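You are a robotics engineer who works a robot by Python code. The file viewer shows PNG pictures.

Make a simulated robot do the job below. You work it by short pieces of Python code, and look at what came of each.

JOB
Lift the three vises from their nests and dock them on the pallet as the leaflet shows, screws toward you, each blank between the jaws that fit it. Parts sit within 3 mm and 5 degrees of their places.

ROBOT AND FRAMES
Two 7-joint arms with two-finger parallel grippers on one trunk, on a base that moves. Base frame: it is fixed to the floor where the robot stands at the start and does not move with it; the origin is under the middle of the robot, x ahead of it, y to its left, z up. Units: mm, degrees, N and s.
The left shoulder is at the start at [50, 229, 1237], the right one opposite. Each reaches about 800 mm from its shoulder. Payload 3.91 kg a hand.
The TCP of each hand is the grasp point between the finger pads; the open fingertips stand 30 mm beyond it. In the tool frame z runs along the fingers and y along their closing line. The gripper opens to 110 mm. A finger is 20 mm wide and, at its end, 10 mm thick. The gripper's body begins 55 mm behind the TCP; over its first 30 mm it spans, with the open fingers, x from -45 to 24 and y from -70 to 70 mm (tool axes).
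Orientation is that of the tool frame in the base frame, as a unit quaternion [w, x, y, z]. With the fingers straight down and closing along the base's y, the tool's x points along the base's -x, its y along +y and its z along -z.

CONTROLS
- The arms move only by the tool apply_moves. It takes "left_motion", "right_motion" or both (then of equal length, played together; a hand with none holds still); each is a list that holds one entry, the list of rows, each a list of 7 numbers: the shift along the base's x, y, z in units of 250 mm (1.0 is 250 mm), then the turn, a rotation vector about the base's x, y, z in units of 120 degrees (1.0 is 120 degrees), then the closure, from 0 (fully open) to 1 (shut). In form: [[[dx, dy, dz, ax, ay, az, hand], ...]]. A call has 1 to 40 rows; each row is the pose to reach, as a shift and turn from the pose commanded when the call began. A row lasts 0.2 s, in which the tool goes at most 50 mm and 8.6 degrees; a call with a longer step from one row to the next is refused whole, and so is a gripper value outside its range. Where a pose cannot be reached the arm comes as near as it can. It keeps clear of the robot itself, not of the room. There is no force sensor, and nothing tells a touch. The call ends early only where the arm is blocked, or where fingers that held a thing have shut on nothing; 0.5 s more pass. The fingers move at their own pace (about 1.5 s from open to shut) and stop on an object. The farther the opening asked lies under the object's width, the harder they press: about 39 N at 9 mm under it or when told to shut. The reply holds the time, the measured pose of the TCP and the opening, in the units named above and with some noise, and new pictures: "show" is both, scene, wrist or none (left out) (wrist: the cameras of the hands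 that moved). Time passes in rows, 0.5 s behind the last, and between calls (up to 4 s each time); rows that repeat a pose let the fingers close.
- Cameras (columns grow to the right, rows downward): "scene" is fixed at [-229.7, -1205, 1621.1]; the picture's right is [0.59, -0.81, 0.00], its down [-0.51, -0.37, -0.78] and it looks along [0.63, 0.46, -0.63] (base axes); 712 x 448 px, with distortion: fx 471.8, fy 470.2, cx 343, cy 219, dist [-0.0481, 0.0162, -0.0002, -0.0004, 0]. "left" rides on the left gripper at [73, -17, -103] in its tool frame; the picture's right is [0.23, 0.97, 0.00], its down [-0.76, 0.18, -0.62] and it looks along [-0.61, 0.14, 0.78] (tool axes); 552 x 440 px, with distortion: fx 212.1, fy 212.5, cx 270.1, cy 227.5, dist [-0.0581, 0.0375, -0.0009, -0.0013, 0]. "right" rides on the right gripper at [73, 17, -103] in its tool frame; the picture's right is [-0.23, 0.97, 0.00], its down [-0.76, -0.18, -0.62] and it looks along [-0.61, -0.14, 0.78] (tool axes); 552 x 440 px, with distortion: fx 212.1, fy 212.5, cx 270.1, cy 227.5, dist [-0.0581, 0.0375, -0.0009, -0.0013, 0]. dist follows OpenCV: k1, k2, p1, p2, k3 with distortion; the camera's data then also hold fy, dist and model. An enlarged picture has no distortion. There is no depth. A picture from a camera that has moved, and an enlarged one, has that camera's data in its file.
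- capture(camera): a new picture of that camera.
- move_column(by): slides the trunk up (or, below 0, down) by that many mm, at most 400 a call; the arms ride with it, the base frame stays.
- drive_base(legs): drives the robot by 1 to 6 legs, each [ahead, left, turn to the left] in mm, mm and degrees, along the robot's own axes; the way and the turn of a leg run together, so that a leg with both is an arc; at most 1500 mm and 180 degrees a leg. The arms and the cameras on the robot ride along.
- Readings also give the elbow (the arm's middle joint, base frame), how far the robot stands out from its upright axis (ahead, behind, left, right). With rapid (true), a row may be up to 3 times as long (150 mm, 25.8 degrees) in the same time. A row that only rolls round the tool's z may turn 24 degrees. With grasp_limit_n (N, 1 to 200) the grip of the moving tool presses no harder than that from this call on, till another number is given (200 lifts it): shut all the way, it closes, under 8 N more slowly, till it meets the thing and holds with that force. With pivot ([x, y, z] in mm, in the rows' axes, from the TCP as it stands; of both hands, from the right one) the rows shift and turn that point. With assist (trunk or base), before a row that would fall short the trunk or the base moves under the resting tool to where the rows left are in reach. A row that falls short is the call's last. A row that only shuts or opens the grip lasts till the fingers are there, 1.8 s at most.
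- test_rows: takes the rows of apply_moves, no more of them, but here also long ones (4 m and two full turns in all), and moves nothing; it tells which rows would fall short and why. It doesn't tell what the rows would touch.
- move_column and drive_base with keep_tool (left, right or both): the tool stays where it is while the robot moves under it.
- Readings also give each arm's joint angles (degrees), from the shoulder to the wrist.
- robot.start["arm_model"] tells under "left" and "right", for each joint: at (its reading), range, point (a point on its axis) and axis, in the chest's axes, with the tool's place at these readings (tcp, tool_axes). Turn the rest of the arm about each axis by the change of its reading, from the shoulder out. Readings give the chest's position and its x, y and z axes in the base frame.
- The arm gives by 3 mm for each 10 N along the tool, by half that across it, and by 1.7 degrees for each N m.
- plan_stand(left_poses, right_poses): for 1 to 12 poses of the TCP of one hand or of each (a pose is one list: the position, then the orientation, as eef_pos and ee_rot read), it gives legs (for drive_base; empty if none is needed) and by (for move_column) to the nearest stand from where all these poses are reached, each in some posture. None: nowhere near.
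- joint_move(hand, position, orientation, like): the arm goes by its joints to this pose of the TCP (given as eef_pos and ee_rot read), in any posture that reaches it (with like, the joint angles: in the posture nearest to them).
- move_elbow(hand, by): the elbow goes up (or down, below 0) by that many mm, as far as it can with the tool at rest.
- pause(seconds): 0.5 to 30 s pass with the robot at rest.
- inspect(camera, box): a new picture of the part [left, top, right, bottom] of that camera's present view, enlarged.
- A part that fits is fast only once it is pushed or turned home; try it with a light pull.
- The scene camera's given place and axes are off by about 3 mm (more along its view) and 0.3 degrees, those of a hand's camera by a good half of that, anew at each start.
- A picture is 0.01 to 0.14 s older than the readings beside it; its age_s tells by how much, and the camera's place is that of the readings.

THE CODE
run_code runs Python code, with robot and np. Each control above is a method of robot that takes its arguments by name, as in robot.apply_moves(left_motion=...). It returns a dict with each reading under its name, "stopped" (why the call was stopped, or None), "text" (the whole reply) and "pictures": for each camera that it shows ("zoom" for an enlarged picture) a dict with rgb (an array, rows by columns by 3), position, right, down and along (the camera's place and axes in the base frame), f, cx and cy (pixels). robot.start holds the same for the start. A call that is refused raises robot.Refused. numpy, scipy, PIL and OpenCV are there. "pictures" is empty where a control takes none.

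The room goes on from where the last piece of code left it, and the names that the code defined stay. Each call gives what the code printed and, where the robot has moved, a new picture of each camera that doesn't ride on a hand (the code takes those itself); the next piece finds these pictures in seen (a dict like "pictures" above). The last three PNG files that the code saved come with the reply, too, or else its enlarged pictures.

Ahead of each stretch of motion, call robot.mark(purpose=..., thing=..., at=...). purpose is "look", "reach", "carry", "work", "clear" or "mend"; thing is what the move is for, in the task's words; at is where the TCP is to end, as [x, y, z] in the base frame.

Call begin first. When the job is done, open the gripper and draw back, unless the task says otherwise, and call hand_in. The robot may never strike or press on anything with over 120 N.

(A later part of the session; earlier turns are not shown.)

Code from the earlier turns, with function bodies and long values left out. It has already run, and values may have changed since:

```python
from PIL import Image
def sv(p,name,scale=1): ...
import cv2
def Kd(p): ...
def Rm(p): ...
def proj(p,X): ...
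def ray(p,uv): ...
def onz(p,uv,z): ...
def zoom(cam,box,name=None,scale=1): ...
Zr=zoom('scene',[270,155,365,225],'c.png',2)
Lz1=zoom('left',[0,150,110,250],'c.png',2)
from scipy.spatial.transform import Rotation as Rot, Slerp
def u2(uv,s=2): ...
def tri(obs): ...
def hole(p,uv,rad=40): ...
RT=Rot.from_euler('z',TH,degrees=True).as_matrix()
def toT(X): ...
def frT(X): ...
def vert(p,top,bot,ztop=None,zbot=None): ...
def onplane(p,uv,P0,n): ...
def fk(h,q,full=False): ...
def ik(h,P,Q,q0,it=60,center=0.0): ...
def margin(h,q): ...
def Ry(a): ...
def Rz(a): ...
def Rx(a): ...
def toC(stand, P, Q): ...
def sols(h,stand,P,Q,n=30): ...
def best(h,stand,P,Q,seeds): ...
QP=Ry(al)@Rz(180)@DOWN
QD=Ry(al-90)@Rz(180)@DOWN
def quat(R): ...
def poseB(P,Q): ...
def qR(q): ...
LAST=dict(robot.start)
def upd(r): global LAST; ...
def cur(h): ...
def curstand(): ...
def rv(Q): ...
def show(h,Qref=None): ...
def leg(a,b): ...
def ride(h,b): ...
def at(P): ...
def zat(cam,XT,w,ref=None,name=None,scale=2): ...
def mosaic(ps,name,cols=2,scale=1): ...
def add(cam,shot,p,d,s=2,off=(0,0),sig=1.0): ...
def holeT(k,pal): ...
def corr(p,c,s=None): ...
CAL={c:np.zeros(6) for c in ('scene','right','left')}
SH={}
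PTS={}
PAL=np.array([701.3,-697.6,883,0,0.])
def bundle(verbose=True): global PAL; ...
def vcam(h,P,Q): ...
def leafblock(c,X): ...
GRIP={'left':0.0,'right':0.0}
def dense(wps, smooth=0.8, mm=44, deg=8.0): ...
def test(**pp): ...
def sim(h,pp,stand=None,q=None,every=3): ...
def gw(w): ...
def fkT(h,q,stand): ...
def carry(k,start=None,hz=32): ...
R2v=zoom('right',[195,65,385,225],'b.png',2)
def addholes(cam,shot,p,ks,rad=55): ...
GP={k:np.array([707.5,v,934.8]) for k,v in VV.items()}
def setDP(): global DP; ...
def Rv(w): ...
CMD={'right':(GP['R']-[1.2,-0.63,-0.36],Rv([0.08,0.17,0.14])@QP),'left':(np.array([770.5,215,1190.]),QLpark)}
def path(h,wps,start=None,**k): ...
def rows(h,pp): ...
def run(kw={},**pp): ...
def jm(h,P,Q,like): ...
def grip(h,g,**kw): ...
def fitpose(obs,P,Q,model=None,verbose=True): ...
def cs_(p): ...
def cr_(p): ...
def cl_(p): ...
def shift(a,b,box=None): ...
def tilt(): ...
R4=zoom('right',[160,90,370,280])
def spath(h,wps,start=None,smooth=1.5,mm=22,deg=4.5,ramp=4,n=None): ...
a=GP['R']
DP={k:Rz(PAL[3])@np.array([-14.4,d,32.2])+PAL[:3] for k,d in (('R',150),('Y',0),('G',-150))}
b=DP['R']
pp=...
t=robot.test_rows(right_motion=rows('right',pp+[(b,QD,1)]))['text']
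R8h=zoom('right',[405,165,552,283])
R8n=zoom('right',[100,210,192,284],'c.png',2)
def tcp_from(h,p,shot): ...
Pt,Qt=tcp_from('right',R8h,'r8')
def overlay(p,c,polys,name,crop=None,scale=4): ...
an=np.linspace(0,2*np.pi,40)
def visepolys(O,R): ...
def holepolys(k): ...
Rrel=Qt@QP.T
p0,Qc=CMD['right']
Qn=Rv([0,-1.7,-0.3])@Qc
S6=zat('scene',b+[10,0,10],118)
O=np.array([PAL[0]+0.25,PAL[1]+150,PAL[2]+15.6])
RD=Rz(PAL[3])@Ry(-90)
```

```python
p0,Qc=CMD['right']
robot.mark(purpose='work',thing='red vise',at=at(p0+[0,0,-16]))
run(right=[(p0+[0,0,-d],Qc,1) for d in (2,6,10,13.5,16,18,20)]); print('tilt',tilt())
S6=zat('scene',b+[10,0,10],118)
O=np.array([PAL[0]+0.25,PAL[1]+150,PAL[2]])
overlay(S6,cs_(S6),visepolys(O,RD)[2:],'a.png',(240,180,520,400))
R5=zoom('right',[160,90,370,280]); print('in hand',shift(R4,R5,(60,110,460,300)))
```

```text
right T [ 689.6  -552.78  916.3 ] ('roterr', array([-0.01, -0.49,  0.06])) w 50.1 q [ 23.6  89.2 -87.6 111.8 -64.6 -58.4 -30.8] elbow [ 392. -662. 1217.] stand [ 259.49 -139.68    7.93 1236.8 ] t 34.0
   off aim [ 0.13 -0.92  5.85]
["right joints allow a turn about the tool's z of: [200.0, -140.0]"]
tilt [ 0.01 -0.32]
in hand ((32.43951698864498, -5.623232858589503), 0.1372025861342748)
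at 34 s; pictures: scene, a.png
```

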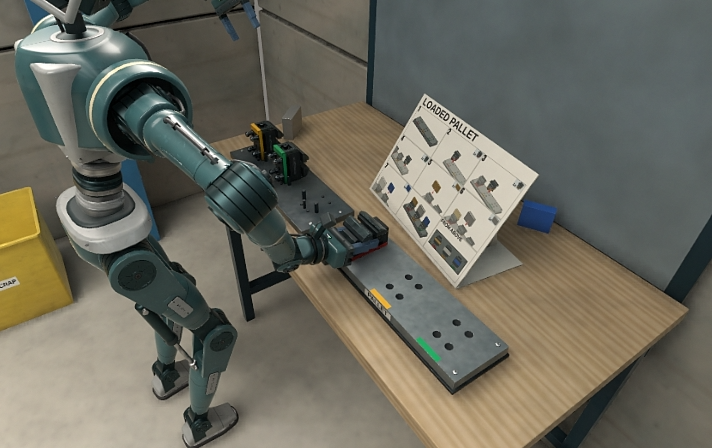

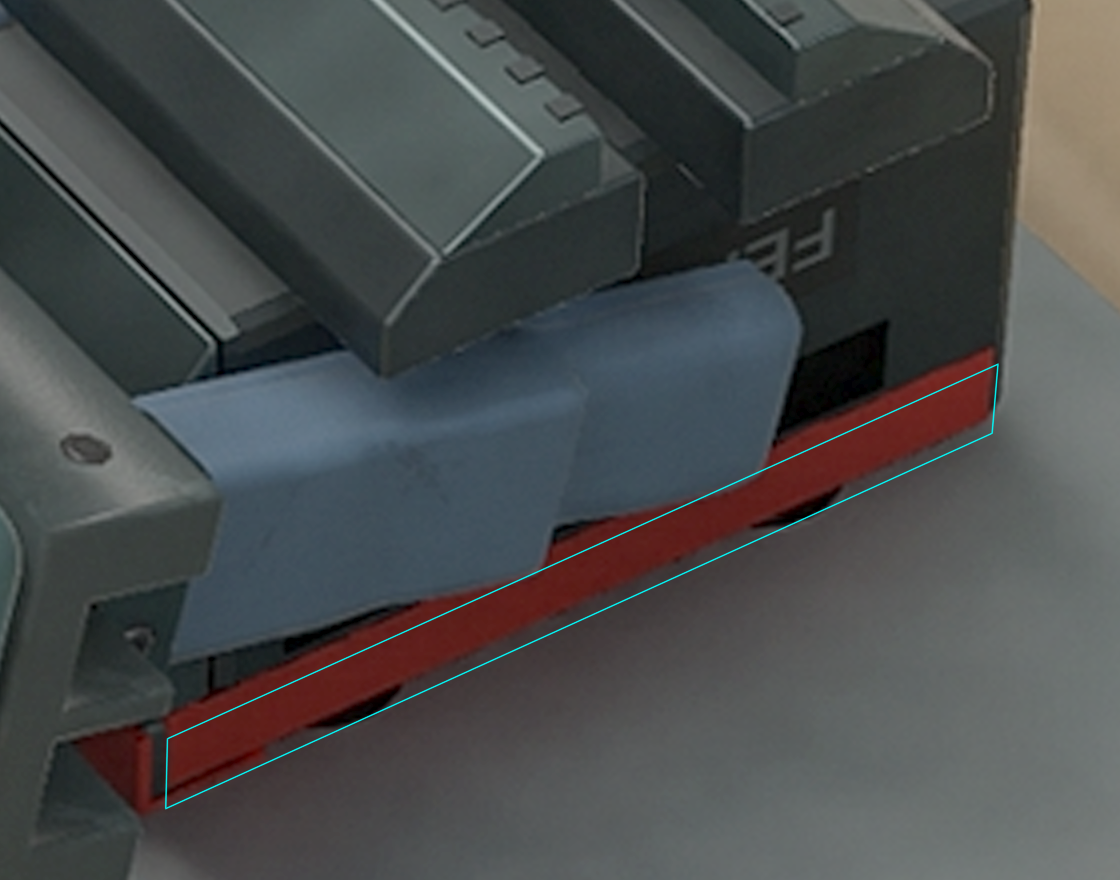

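```python
p0,Qc=CMD['right']; R5a=R5; S6a=S6
run(right=[(p0+[0,0,-d],Qc,1) for d in (2,4,5.5)]); print('tilt',tilt())
S6=zat('scene',b+[10,0,10],118)
overlay(S6,cs_(S6),visepolys(O,RD)[2:],'a.png',(240,180,520,400))
R5=zoom('right',[160,90,370,280]); print('in hand',shift(R5a,R5,(60,110,460,300)),'scene',shift(S6a,S6,(400,150,500,250)))
```

```text
right T [ 689.6  -552.78  916.3 ] ('roterr', array([-0.01, -0.42,  0.23])) w 50.1 q [ 23.6  89.1 -87.5 111.6 -64.6 -58.2 -30.7] elbow [ 397. -665. 1213.] stand [ 258.38 -139.58    7.92 1237.3 ] t 35.0
   off aim [ 0.13 -0.92 11.35]
["right joints allow a turn about the tool's z of: [200.0, -140.0]"]
tilt [-1.13  0.42]
in hand ((-0.0029928701648032074, -0.04576164712013053), 0.911738695204258) scene ((0.03542749881988527, -0.06208931984521371), 0.9716074476242066)
at 35 s; pictures: scene, a.png
```

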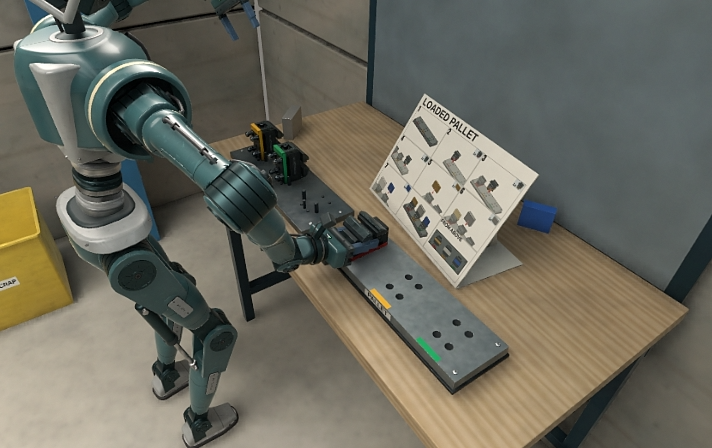

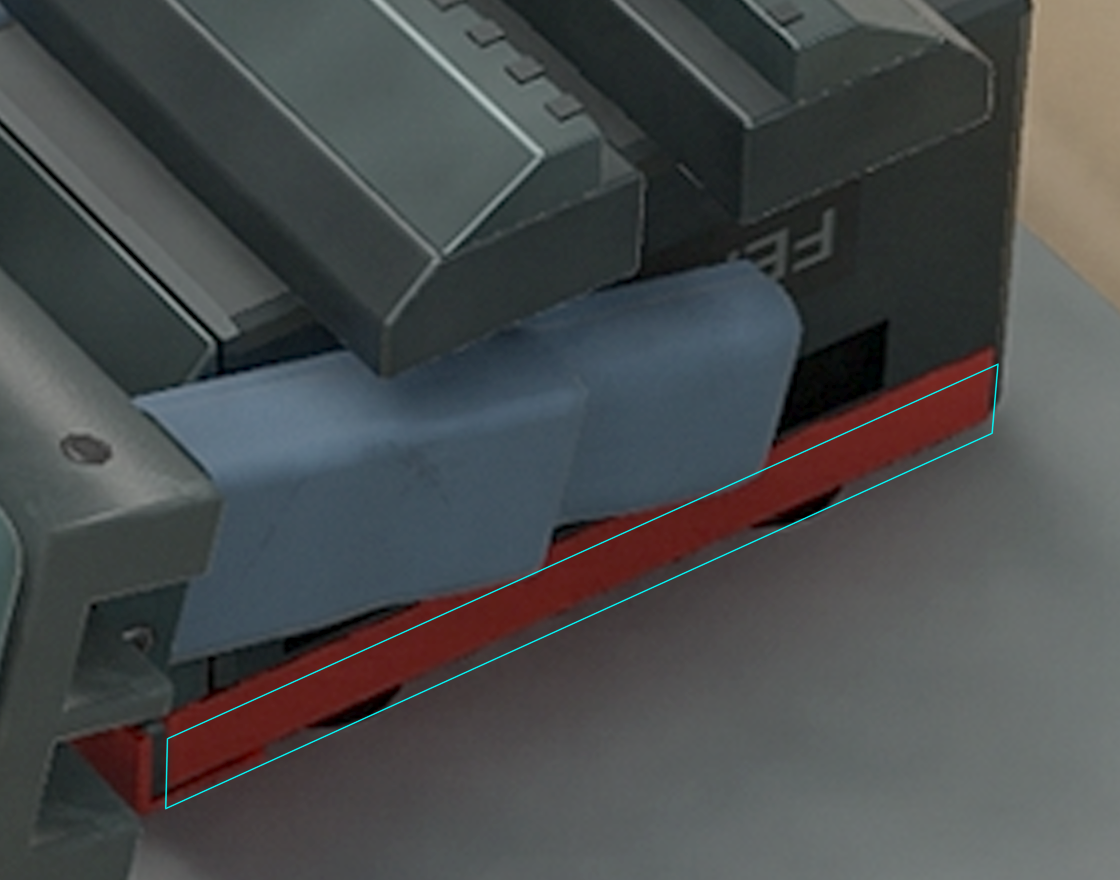

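```python
def crop(p,box,scale=6,gam=0.55):
    im=np.asarray(p['rgb'])[box[1]:box[3],box[0]:box[2]]
    im=cv2.resize(im,None,fx=scale,fy=scale,interpolation=cv2.INTER_CUBIC); return (255*(im/255.)**gam).astype(np.uint8)
R9h=zoom('right',[405,135,552,263])
ks=[k for k in ['Ynl','Ynr','Yfl','Yfr'] if (lambda g:60<g[0]<470 and 30<g[1]<410)(proj(cr_(R9h),frT(holeT('H'+k,PAL)))[0])]; print(ks)
R9n=zat('right',PTS['Nfr'],92)
mosaic([R9h,R9n],'c.png',2,1.5)
def vp2(O,R):
    o=[]
    for y in (-17,17):
      for z in (-26,26):
        for x,r,col in ((0,8,(255,255,0)),(-22.85,2.5,(0,255,0))): o.append((np.c_[an*0+x,y+r*np.cos(an),z+r*np.sin(an)]@R.T+O,col))
    o.append((np.array([(0,25.3,-48.5),(9,25.3,-48.5),(9,25.3,48.5),(0,25.3,48.5)])@R.T+O,(0,255,255)))
    return o
Og=np.mean([PTS['G'+k] for k in ('ul','ur','dl','dr')],0)+[22.85,0,0]; print(Og,PTS['Gbl'],PTS['Gbr'])
overlay(Lz1,corr(Lz1,CAL['left'],SH['l0']),vp2(Og,np.eye(3)),'a.png',(0,70,360,320))
Or=np.mean([PTS['R'+k] for k in ('ul','ur','dl','dr')],0)+[22.85,0,0]; print(Or)
overlay(Zr,cs_(Zr),vp2(Or,np.eye(3))[:-1]+visepolys(Or,np.eye(3))[2:],'b.png',(190,80,400,380),5)
```

```text
['Ynl', 'Yfl', 'Yfr']
c.png tile 552 443
[ 674.91 -183.19  920.13] [ 674.1  -157.97  970.71] [ 674.74 -208.89  970.08]
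[ 674.83 -332.61  920.22]
at 35 s; pictures: c.png, a.png, b.png
```

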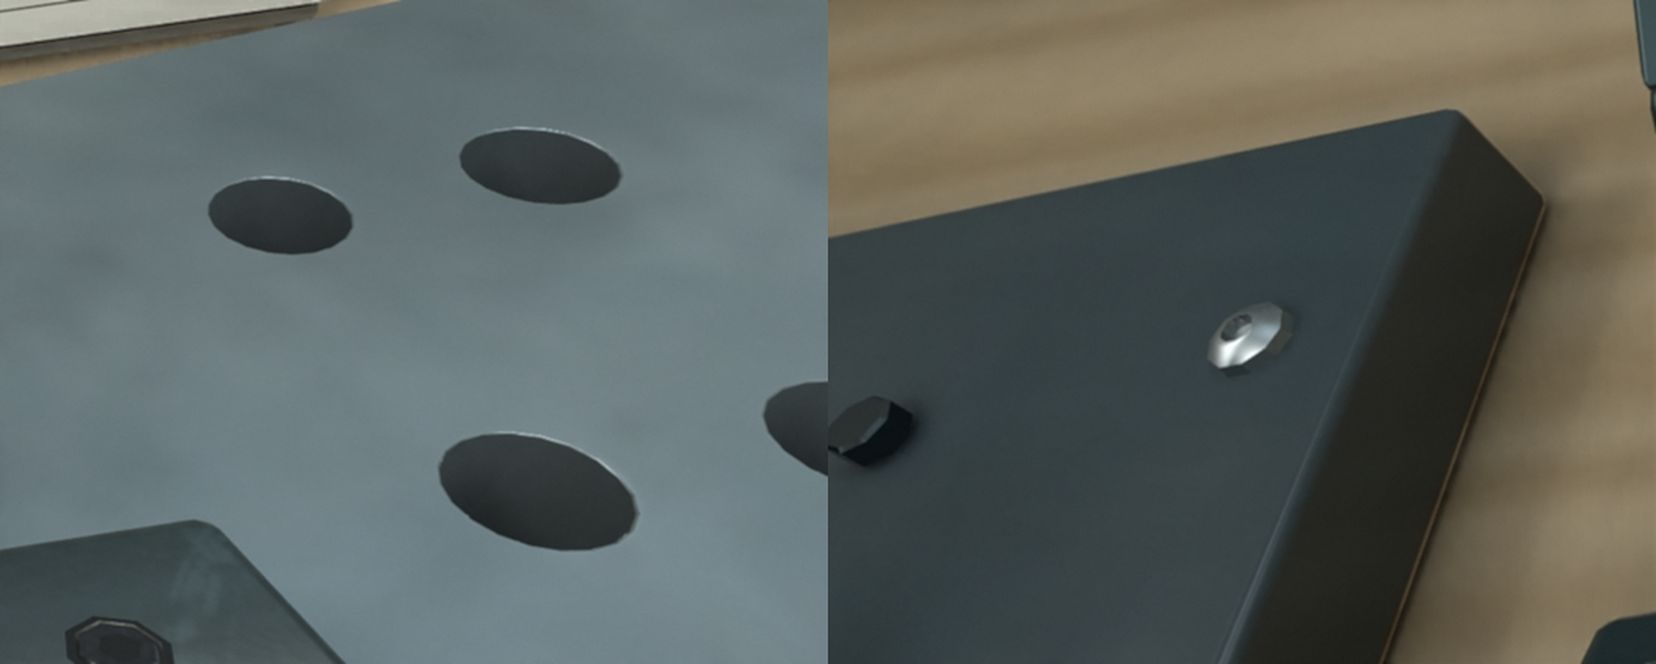

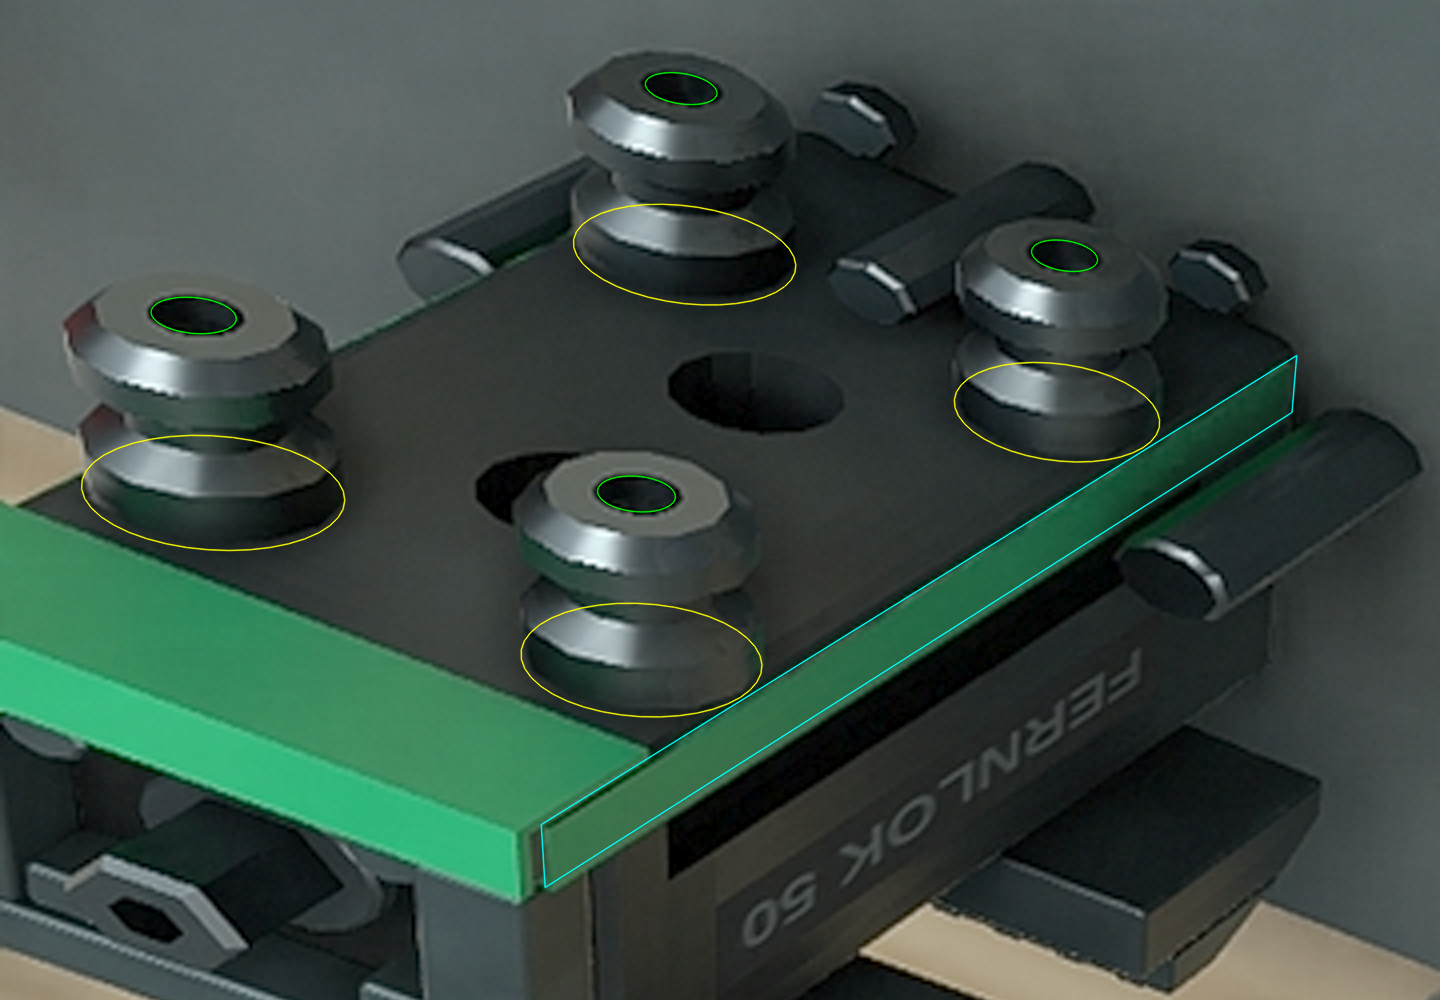

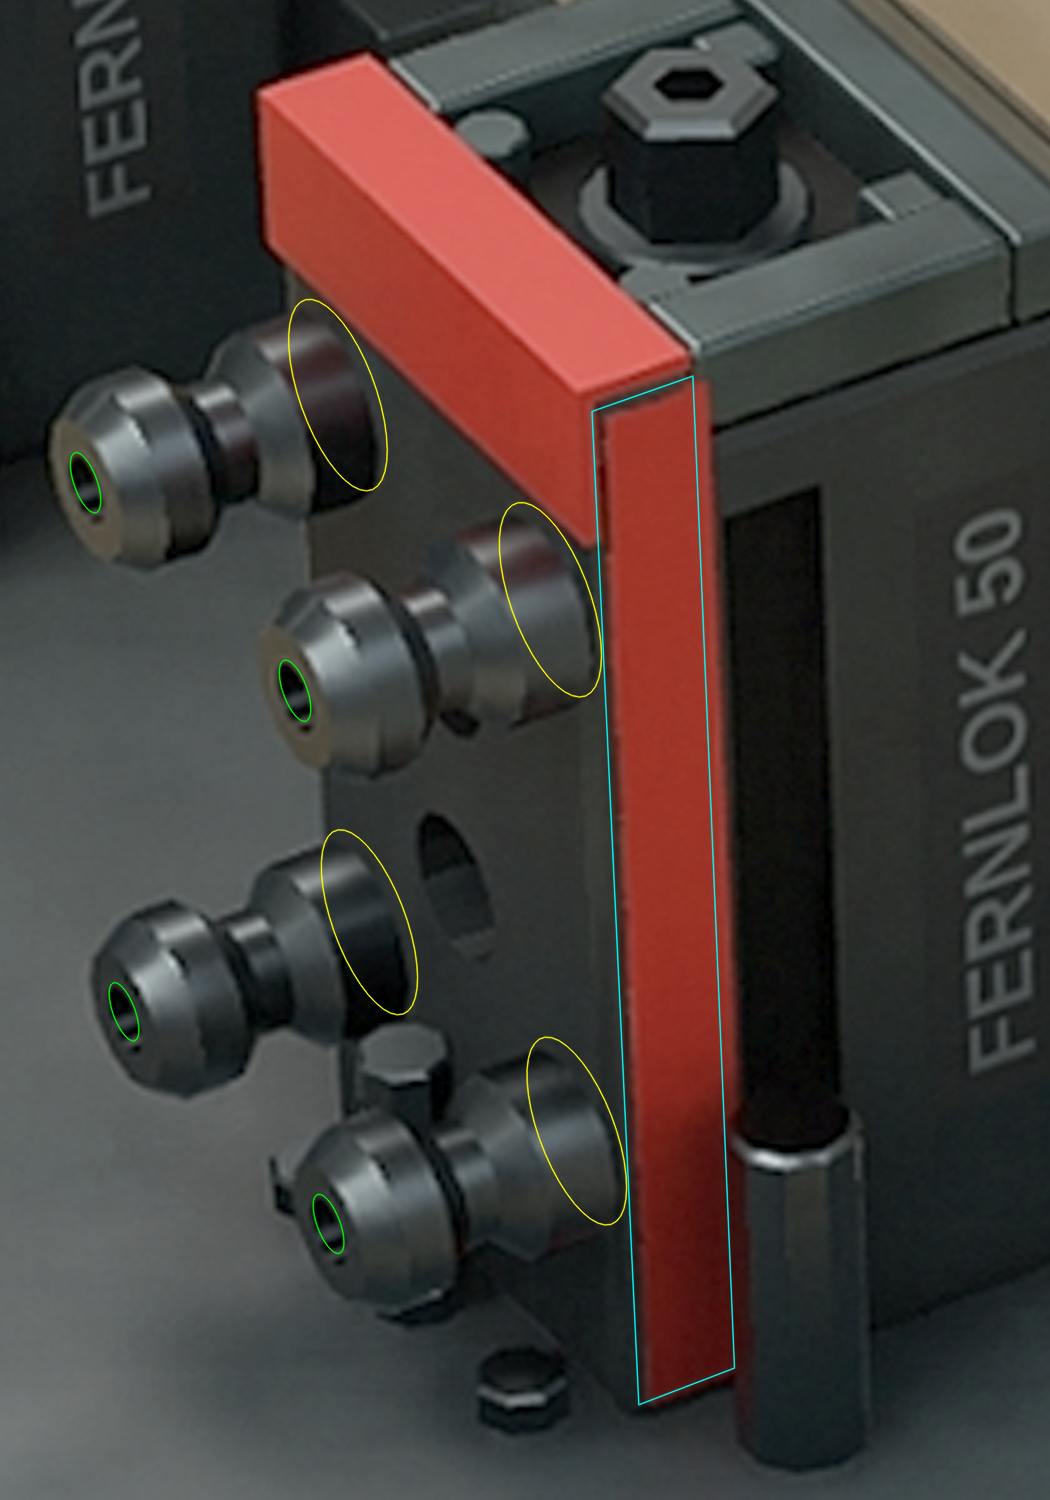

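```python
addholes('right','r9',R9h,ks,90); add('right','r9',R9n,{'Nfr':(1237,327)},1.5,(828,0))
bundle(False); print(SH['r9'],SH['r8']); Pt,Qt=tcp_from('right',R9h,'r9'); print(Pt,rv(Qt@QD.T))
sv(S6,'a.png',2); Image.fromarray(crop(R5,(0,0,552,443),2,0.7)).save('b.png')
Image.fromarray(crop(Zr,(320,50,520,330),5,0.6)).save('c.png')
```

```text
Ynl [-7.55 -7.45]; Yfl [-4.23 -4.23]; Yfr [-6.16 -4.16]; 
rms 0.5030621314269025 PAL [ 703.93 -702.54  880.37   -0.08    0.07] +- [0.48 0.46 0.51 0.06 1.16]
{'scene': array([-2.57,  2.06, -4.43,  0.07, -0.38,  0.07]), 'right': array([ 1.25, -0.5 ,  2.04, -0.13,  0.11,  0.21]), 'left': array([ 0.21,  0.82,  2.39,  0.06, -0.02, -0.04])}
[-1.1   0.56  0.43  0.05  0.01  0.02] [ 1.    0.15 -0.78  0.03 -0.03  0.02]
[ 688.32 -552.56  916.69] [ 0.04 -2.09 -0.05]
at 35 s; pictures: a.png, b.png, c.png
```

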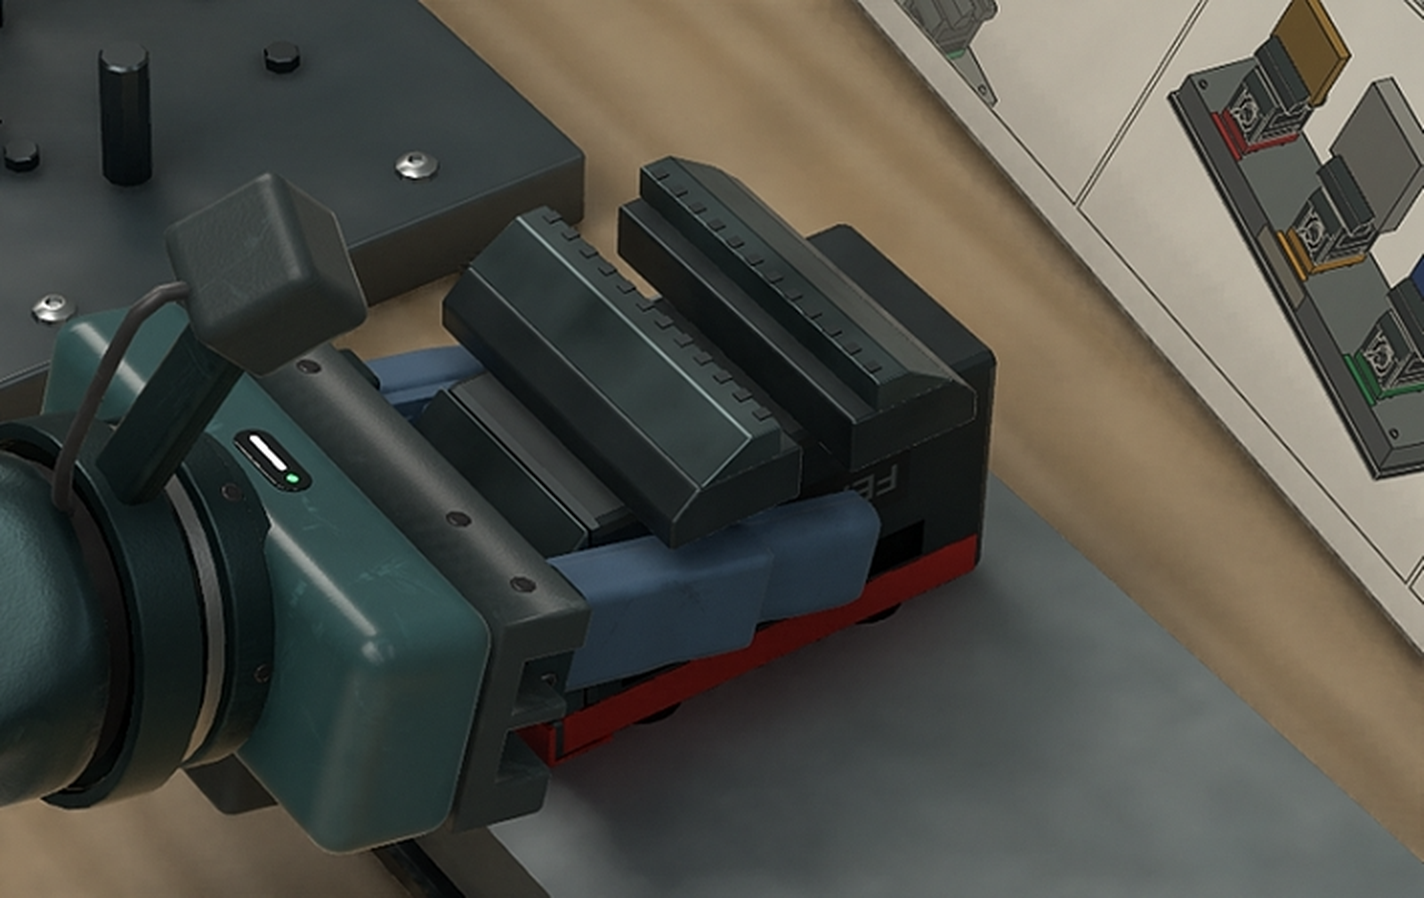

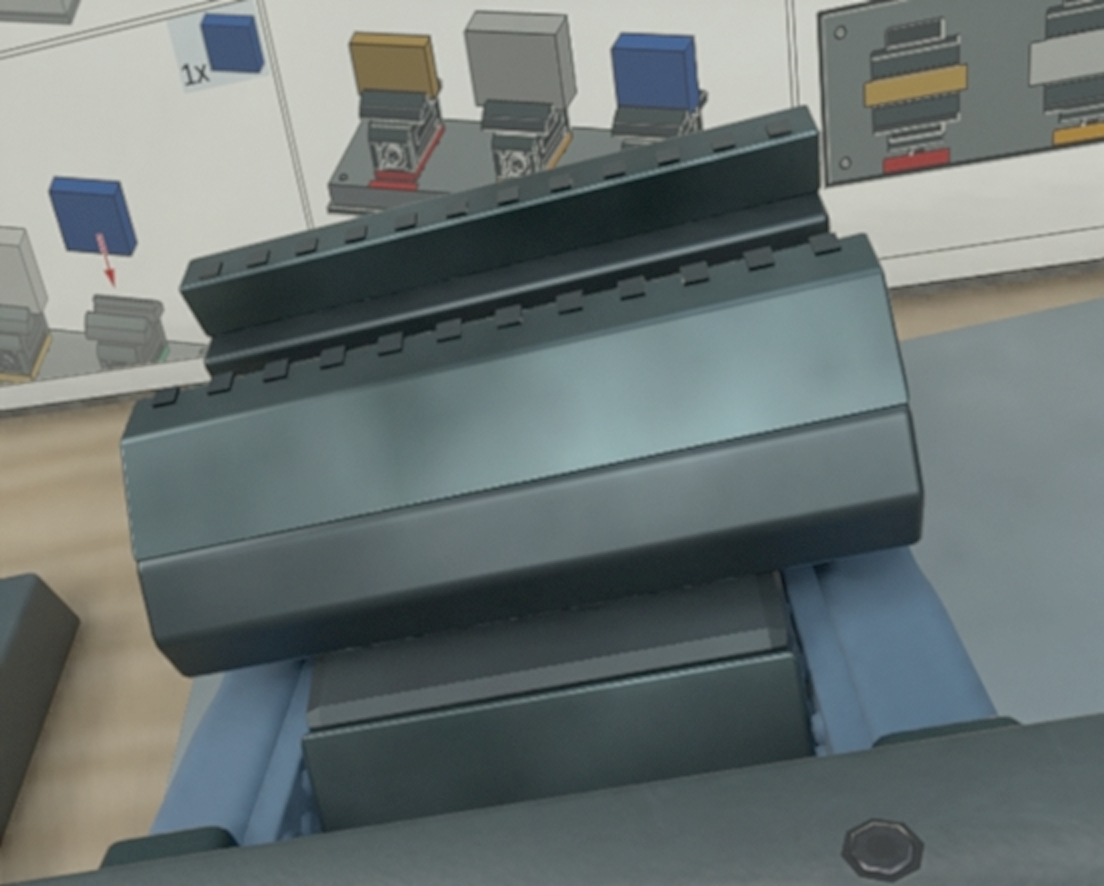

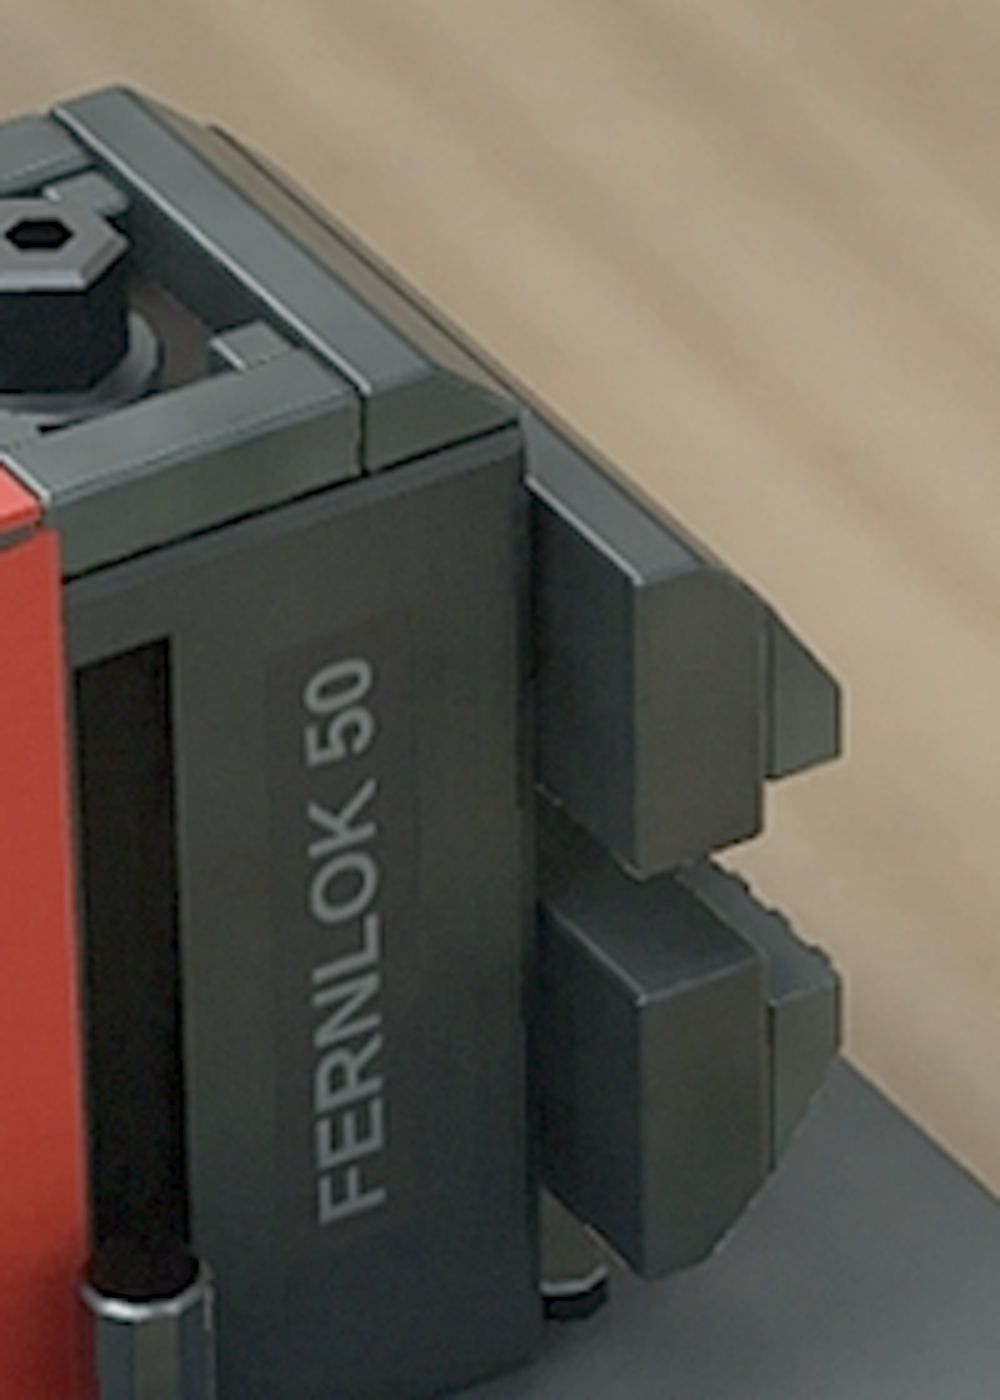

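```python
def fkfull(q,tl,c=(259.5,-139.3,1237.2),hd=7.93):
    p,R=fk('right',np.array(q)); Rt=Rv(np.degrees([-tl[1]/1000,tl[0]/1000,0]))
    return Rt@(Rz(hd)@p+[0,0,c[2]])+[c[0],c[1],0]
print('grip',fkfull([69.8,51.5,-84.1,97.2,-91.5,90.7,53.2],(0,0)),'r8',fkfull([25.5,95.4,-86.1,117.9,-60.5,-53.2,-33.5],(1.49,-1.36)),'mid',fkfull([24.5,92.,-87.1,114.8,-63.,-56.8,-32.1],(1.49,-1.36)),'r9',fkfull(LAST['right_joint angles'],tilt()))
c9=corr(R5,CAL['right'],SH['r9']); c2=corr(R2v,CAL['right'],SH['r2'])
for nm,s,h in [('near top r',(751,437),(880,266)),('near top l',(518,217),(123,441)),('far in r',(879,385),(818,131)),('far in l',(640,168),(181,289)),('near low r',(672,548),(921,541))]:
    X,e=tri([(cs_(S6),u2(s)),(c9,u2(h))]); print(nm,toT(X)-[PAL[0],PAL[1]+150,PAL[2]],e)
for nm,s,h in [('near top r',(840,688),(642,246)),('far in r',(838,986),(612,165)),('near low r',(638,584),(669,433))]:
    X,e=tri([(cs_(Zr),u2(s,5)+[320,50]),(c2,u2(h))]); print('nest',nm,Ry(-90)@(toT(X)-np.mean([PTS['R'+k] for k in ('ul','ur','dl','dr')],0)-[22.15,0,0]),e)
```

```text
grip [ 707.34 -331.74  935.86] r8 [ 689.64 -553.27  945.07] mid [ 690.18 -552.91  930.94] r9 [ 689.05 -551.54  917.1 ]
near top r [-17.45 -37.66  75.31] [0.04 0.04]
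near top l [-17.01  38.48  74.69] [0.27 0.27]
far in r [ 11.06 -37.91  74.76] [0.02 0.02]
far in l [10.7  38.05 75.04] [0.27 0.27]
near low r [-34.27 -37.74  56.61] [0.15 0.15]
nest near top r [-16.87 -38.52  74.55] [0.02 0.02]
nest far in r [ 12.15 -38.63  74.08] [0.15 0.15]
nest near low r [-33.6  -38.17  55.8 ] [0.1 0.1]
at 35 s; pictures: none, as the robot has not moved
```

```python
p0,Qc=CMD['right']; S6a=S6
run(right=[(p0+[0,0,d],Qc,1) for d in (3,7,9)]); print('tilt',tilt())
S6=zat('scene',b+[10,0,10],118); print('scene',shift(S6a,S6,(400,150,500,250)))
robot.mark(purpose='clear',thing='red vise',at=at(b+[-25,0,75]))
grip('right',gw(94)); print('tilt',tilt())
S6=zat('scene',b+[10,0,10],118,name='a.png'); print('scene',shift(S6a,S6,(400,150,500,250)))
VO={k:np.mean([PTS[k+s] for s in ('ul','ur','dl','dr')],0) for k in 'RGY'}; print(VO,[PTS[k+'hex'] for k in 'RGY'])
GP['Y']=np.array([707.5,(VO['Y'][1]+PTS['Yhex'][1])/2,933.5]); GP['G']=np.array([707.5,(VO['G'][1]+PTS['Ghex'][1])/2,933.5])
def topick(k,b):
    a=GP[k]
    return path('right',[(b+[-25,0,75],QD),([690,b[1]+90,1050],Ry(18)@QD),([728,a[1]-25,1055],QP),(a-75*QP[:,2],QP),(a,QP,gw(86))],smooth=0.6,mm=40,deg=7.5)
pp=topick('Y',b); print(len(pp)); sim('right',pp)
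def carry2(k,start):
    a=GP[k]; b=DP[k]; top=1075 if k=='Y' else 1048
    return spath('right',[([a[0],a[1],top-8],QP,1),([a[0],a[1]-(230 if k=='Y' else 200),top],Ry(-15)@QP,1),([b[0],b[1]+30,1040],QDn,1),(b+[0,0,85],QDn,1),(b+[0,0,33],QDn,1)],smooth=0.8,mm=30,deg=5,start=start,ramp=5)
QDn=Rv([0,-1.5,-0.25])@QD
DP={k:Rz(PAL[3])@np.array([-13.4,d,34.3])+PAL[:3]+[0,0.5,0] for k,d in (('R',150),('Y',0),('G',-150))}
cc=carry2('Y',(GP['Y']+[0,0,20],QP)); print(len(cc))
test(right=pp[1::2]+[pp[-1]]+cc[::2]+[(DP['Y'],QDn,1)])
```

```text
right T [ 689.57 -552.69  916.3 ] ('roterr', array([-0.01, -0.49,  0.06])) w 50.1 q [ 23.5  89.3 -87.5 112.  -64.5 -58.6 -31. ] elbow [ 392. -663. 1219.] stand [ 259.37 -139.09    7.93 1236.8 ] t 35.9
   off aim [ 0.09 -0.82  2.35]
["right joints allow a turn about the tool's z of: [200.0, -140.0]"]
tilt [ 0.51 -0.77]
scene ((-0.09725015815504179, -0.010621302192149074), 0.9990208557128907)
right T [ 691.25 -552.05  913.3 ] ('roterr', array([0.06, 0.1 , 0.19])) w 94.2 q [ 23.4  89.  -87.3 111.5 -64.2 -57.9 -31. ] elbow [ 392. -665. 1214.] stand [ 259.36 -140.16    7.93 1236.  ] t 37.7
   off aim [ 1.77 -0.18 -0.65]
["right joints allow a turn about the tool's z of: [200.0, -140.0]"]
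tilt [0. 0.]
scene ((-0.026856717803745767, 0.1073133929473471), 0.9919608097076416)
{'R': array([ 652.37, -332.6 ,  920.17]), 'G': array([ 652.4 , -183.06,  920.08]), 'Y': array([652.91, -33.63, 919.49])} [array([ 699.08, -332.83,  976.43]), array([ 699.23, -183.38,  976.42]), array([699.55, -33.21, 976.03])]
20
0 [ 684. -552.  930.] [ 24.  92. -87. 115. -63. -58. -32.] m 29 e 0.0 elbow [ 388. -667. 1229.]
3 [ 677. -507. 1018.] [ 27. 107. -75. 137. -34. -46. -53.] m 7 e 0.0 elbow [ 353. -663. 1304.]
6 [ 696. -403. 1051.] [  24.   87.  -38.  144.   32.  -67. -104.] m 0 e 0.0 elbow [ 409. -662. 1216.]
9 [ 706. -290. 1052.] [  45.   45.  -42.  131.   46. -109. -115.] m 6 e 0.0 elbow [ 540. -545. 1086.]
12 [ 717. -177. 1054.] [  64.   25.  -57.  106.   65. -113. -105.] m 2 e 0.0 elbow [ 618. -441. 1122.]
15 [ 727.  -65. 1047.] [  72.    3.  -61.   70.   75. -113. -110.] m 2 e 0.0 elbow [ 635. -320. 1147.]
18 [712. -33. 950.] [  64.   -1.  -67.   63.   70. -103. -113.] m 12 e 0.0 elbow [ 616. -296. 1108.]
19 [708. -33. 933.] [  62.   -1.  -68.   63.   69. -102. -114.] m 13 e 0.0 elbow [ 612. -297. 1100.]
35
every row is in reach
at 38 s; pictures: scene, a.png
```

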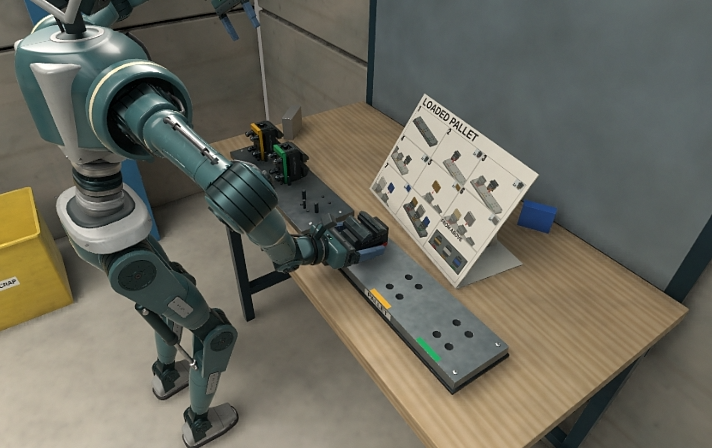

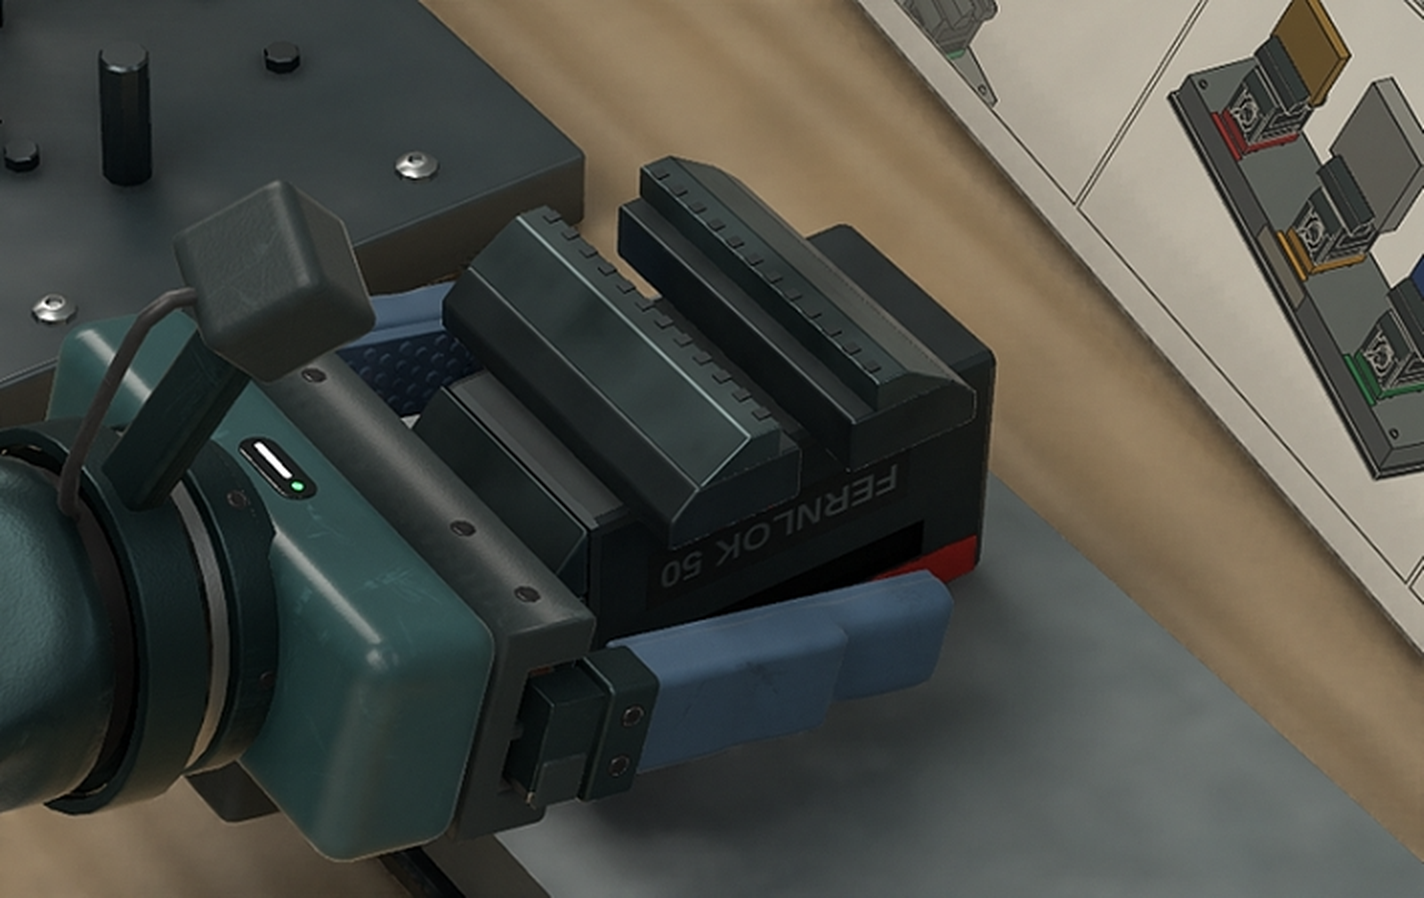

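```python
def topick(k,b):
    a=GP[k]
    return path('right',[(b+[-22,0,80],QD),([710,b[1]+70,1025],Ry(35)@QD),([728,(a[1]+b[1])/2+40,1045],QP),([735,a[1]-12,1045],QP),(a-70*QP[:,2],QP),(a,QP,gw(88))],smooth=0.6,mm=40,deg=7.5)
pp=topick('Y',b); print(len(pp)); sim('right',pp); print([p[0].round(1).tolist() for p in pp[:5]+pp[-6:]])
t=robot.test_rows(right_motion=rows('right',pp[1::2]+[pp[-1]]+cc[::2]+[(DP['Y'],QDn,1)]))['text']; print(t)
if t.startswith('every'):
    robot.mark(purpose='reach',thing='yellow vise',at=at(GP['Y']))
    run(right=pp)
    R10=robot.capture(camera='right')['pictures']['right']; sv(R10,'a.png',2)
    SR=zat('scene',DP['R']+[10,0,10],118,name='b.png')
```

```text
23
0 [ 685. -552.  931.] [ 24.  92. -87. 115. -63. -57. -32.] m 29 e 0.0 elbow [ 387. -667. 1229.]
3 [ 682. -527. 1004.] [ 26. 108. -74. 133. -33. -40. -52.] m 11 e 0.0 elbow [ 353. -662. 1306.]
6 [ 708. -480. 1023.] [   4.  108.  -30.  133.   38.  -40. -100.] m 11 e 0.0 elbow [ 393. -654. 1322.]
9 [ 717. -393. 1033.] [ -39.  121.   23.  125.   81.  -52. -112.] m 19 e 0.0 elbow [ 495. -601. 1356.]
12 [ 724. -300. 1041.] [ -53.  142.   39.  106.  117.  -62. -125.] m 5 e 0.0 elbow [ 575. -510. 1374.]
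14 [ 729. -228. 1045.] [ -66.  147.   56.   94.  123.  -75. -124.] m 0 e 23.8 elbow [ 610. -479. 1335.]
15 [ 730. -188. 1045.] [ -66.  147.   59.   96.  122.  -74. -120.] m 0 e 64.3 elbow [ 610. -479. 1336.]
16 [ 731. -149. 1045.] [ -66.  147.   61.   97.  122.  -72. -117.] m 0 e 105.5 elbow [ 610. -478. 1337.]
17 [ 733. -110. 1045.] [ -66.  147.   63.   98.  122.  -70. -114.] m 0 e 147.8 elbow [ 609. -478. 1337.]
18 [ 734.  -71. 1043.] [ -66.  147.   64.   99.  121.  -67. -111.] m 0 e 191.4 elbow [ 609. -478. 1338.]
19 [ 730.  -41. 1020.] [ -66.  147.   63.  101.  120.  -63. -109.] m 0 e 229.7 elbow [ 609. -478. 1337.]
20 [721. -34. 983.] [ -66.  147.   59.  103.  118.  -57. -108.] m 0 e 249.4 elbow [ 610. -479. 1336.]
21 [712. -33. 951.] [ -66.  147.   56.  105.  117.  -53. -107.] m 0 e 263.1 elbow [ 610. -479. 1335.]
22 [708. -33. 934.] [ -66.  147.   54.  106.  116.  -51. -107.] m 0 e 271.0 elbow [ 610. -479. 1335.]
[[684.7, -551.8, 931.0], [676.1, -551.3, 963.3], [674.0, -542.0, 995.0], [682.3, -527.4, 1003.7], [691.2, -512.6, 1010.6], [732.8, -109.8, 1045.0], [733.7, -70.6, 1043.1], [729.5, -41.3, 1020.4], [720.6, -34.2, 982.9], [712.1, -33.5, 950.6], [707.5, -33.4, 933.5]]
every row is in reach
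right T [706.93 -32.3  933.7 ] ('roterr', array([ 0.29, -0.1 ,  0.04])) w 88.5 q [  72.2    1.4  -84.9   62.7   86.2  -91.1 -111.3] elbow [ 633. -304. 1143.] stand [ 259.41 -139.18    7.93 1238.2 ] t 43.0
   off aim [-0.57  1.12  0.2 ]
["right joints allow a turn about the tool's z of: [280.0, -60.0]"]
at 43 s; pictures: scene, a.png, b.png
```

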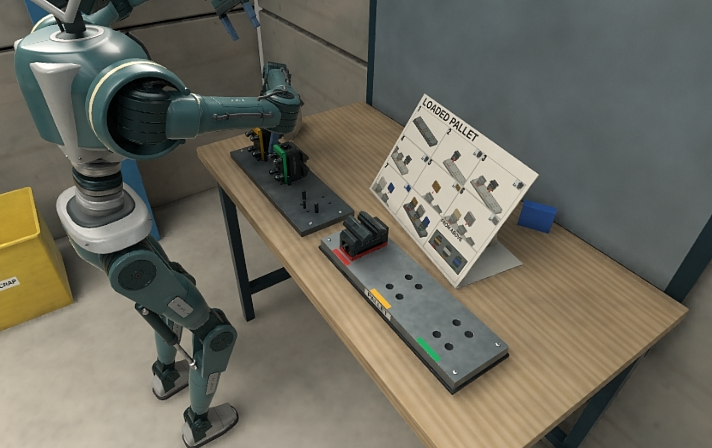

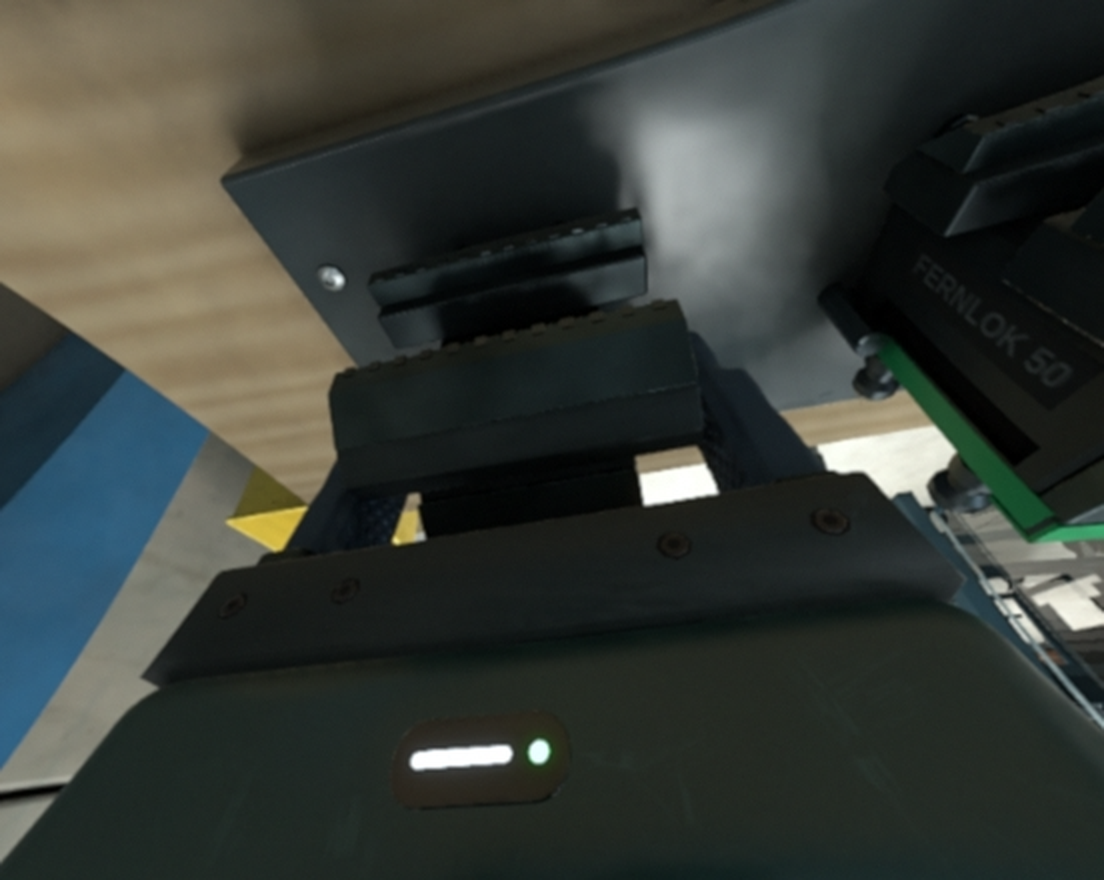

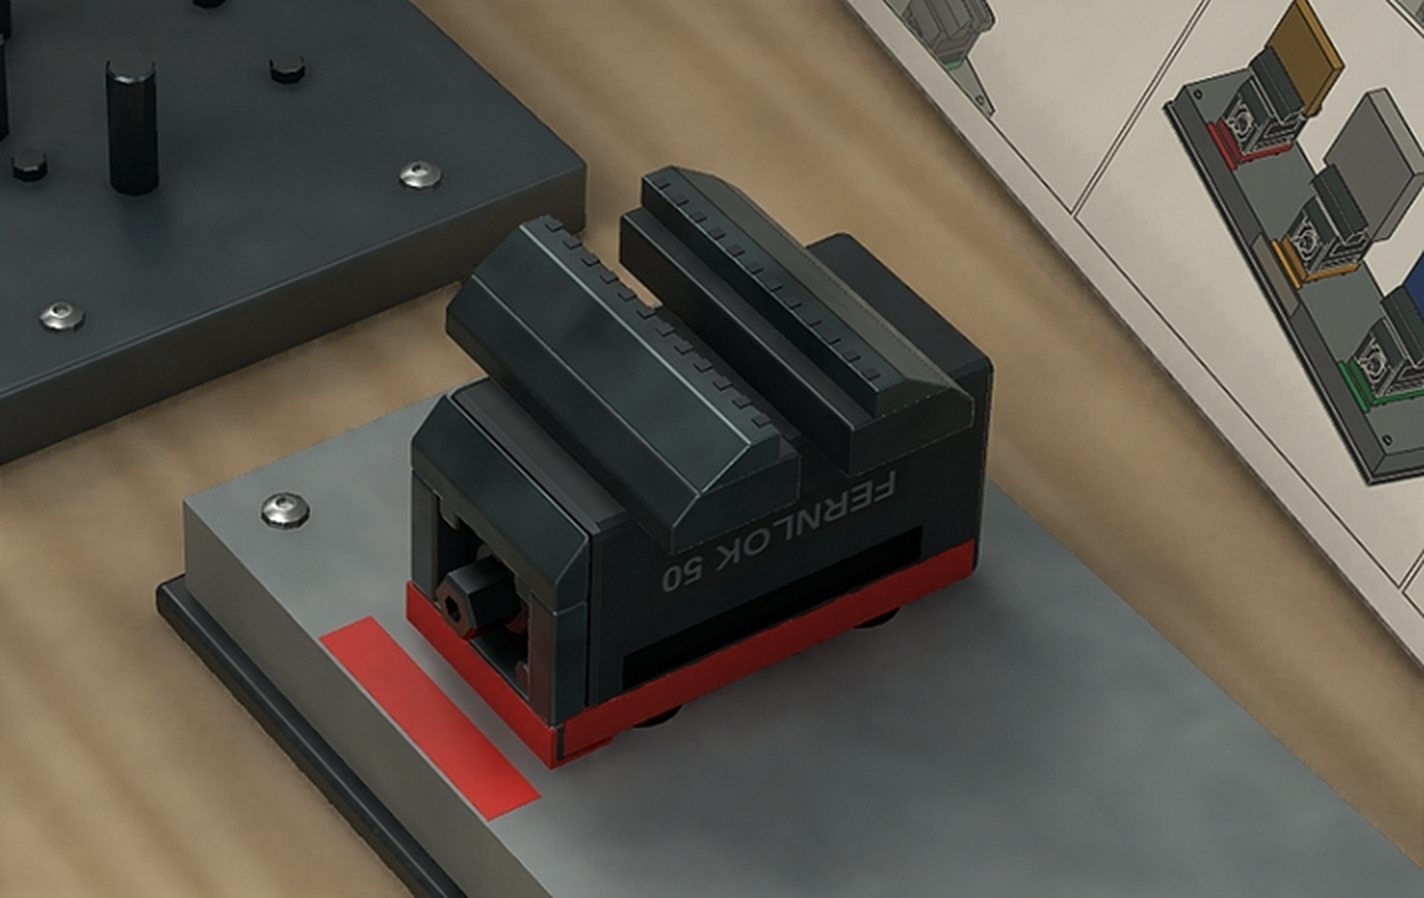

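```python
def griplift(k,name):
    global R4,R5
    grip('right',1.0); print('tilt',tilt())
    R4=zoom('right',[160,90,370,280]); Sa=zat('scene',GP[k],118)
    robot.mark(purpose='carry',thing=name,at=at(DP[k]))
    p0=CMD['right'][0].copy()
    run(right=[(p0+[0,dv,d],QP,1) for dv,d in ((0,1),(0.1,2.5),(0.3,4),(0.5,5.5),(0.7,7),(0.7,8.3),(0.7,9.6),(0.7,11),(0.5,13),(0.3,15.5),(0.2,18),(0.2,20))]); print('tilt',tilt())
    R5=zoom('right',[160,90,370,280]); Sb=zat('scene',GP[k],118)
    print('in hand',shift(R4,R5,(60,110,460,300)))
    mosaic([R4,R5,Sa,Sb],'a.png')
griplift('Y','yellow vise')
```

```text
right T [707.1  -31.92 934.  ] ('roterr', array([-0.01,  0.19, -0.03])) w 50.1 q [  72.3    1.2  -84.9   62.4   86.2  -91.3 -111.3] elbow [ 632. -305. 1145.] stand [ 259.62 -138.89    7.93 1238.2 ] t 44.3
   off aim [-0.4  1.5  0.5]
["right joints allow a turn about the tool's z of: [280.0, -60.0]"]
tilt [0.21 0.29]
right T [707.87 -34.19 951.9 ] ('roterr', array([ 0.08,  0.32, -0.04])) w 50.1 q [  73.7    1.9  -83.6   64.4   87.   -93.3 -110. ] elbow [ 633. -309. 1153.] stand [ 260.69 -138.9     7.93 1236.7 ] t 47.7
   off aim [ 0.37 -0.97 -1.6 ]
["right joints allow a turn about the tool's z of: [280.0, -60.0]"]
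tilt [1.57 0.39]
in hand ((0.006937427043880007, 0.04342505658921425), 0.7484755885601043)
a.png tile 712 449
at 48 s; pictures: scene, a.png
```

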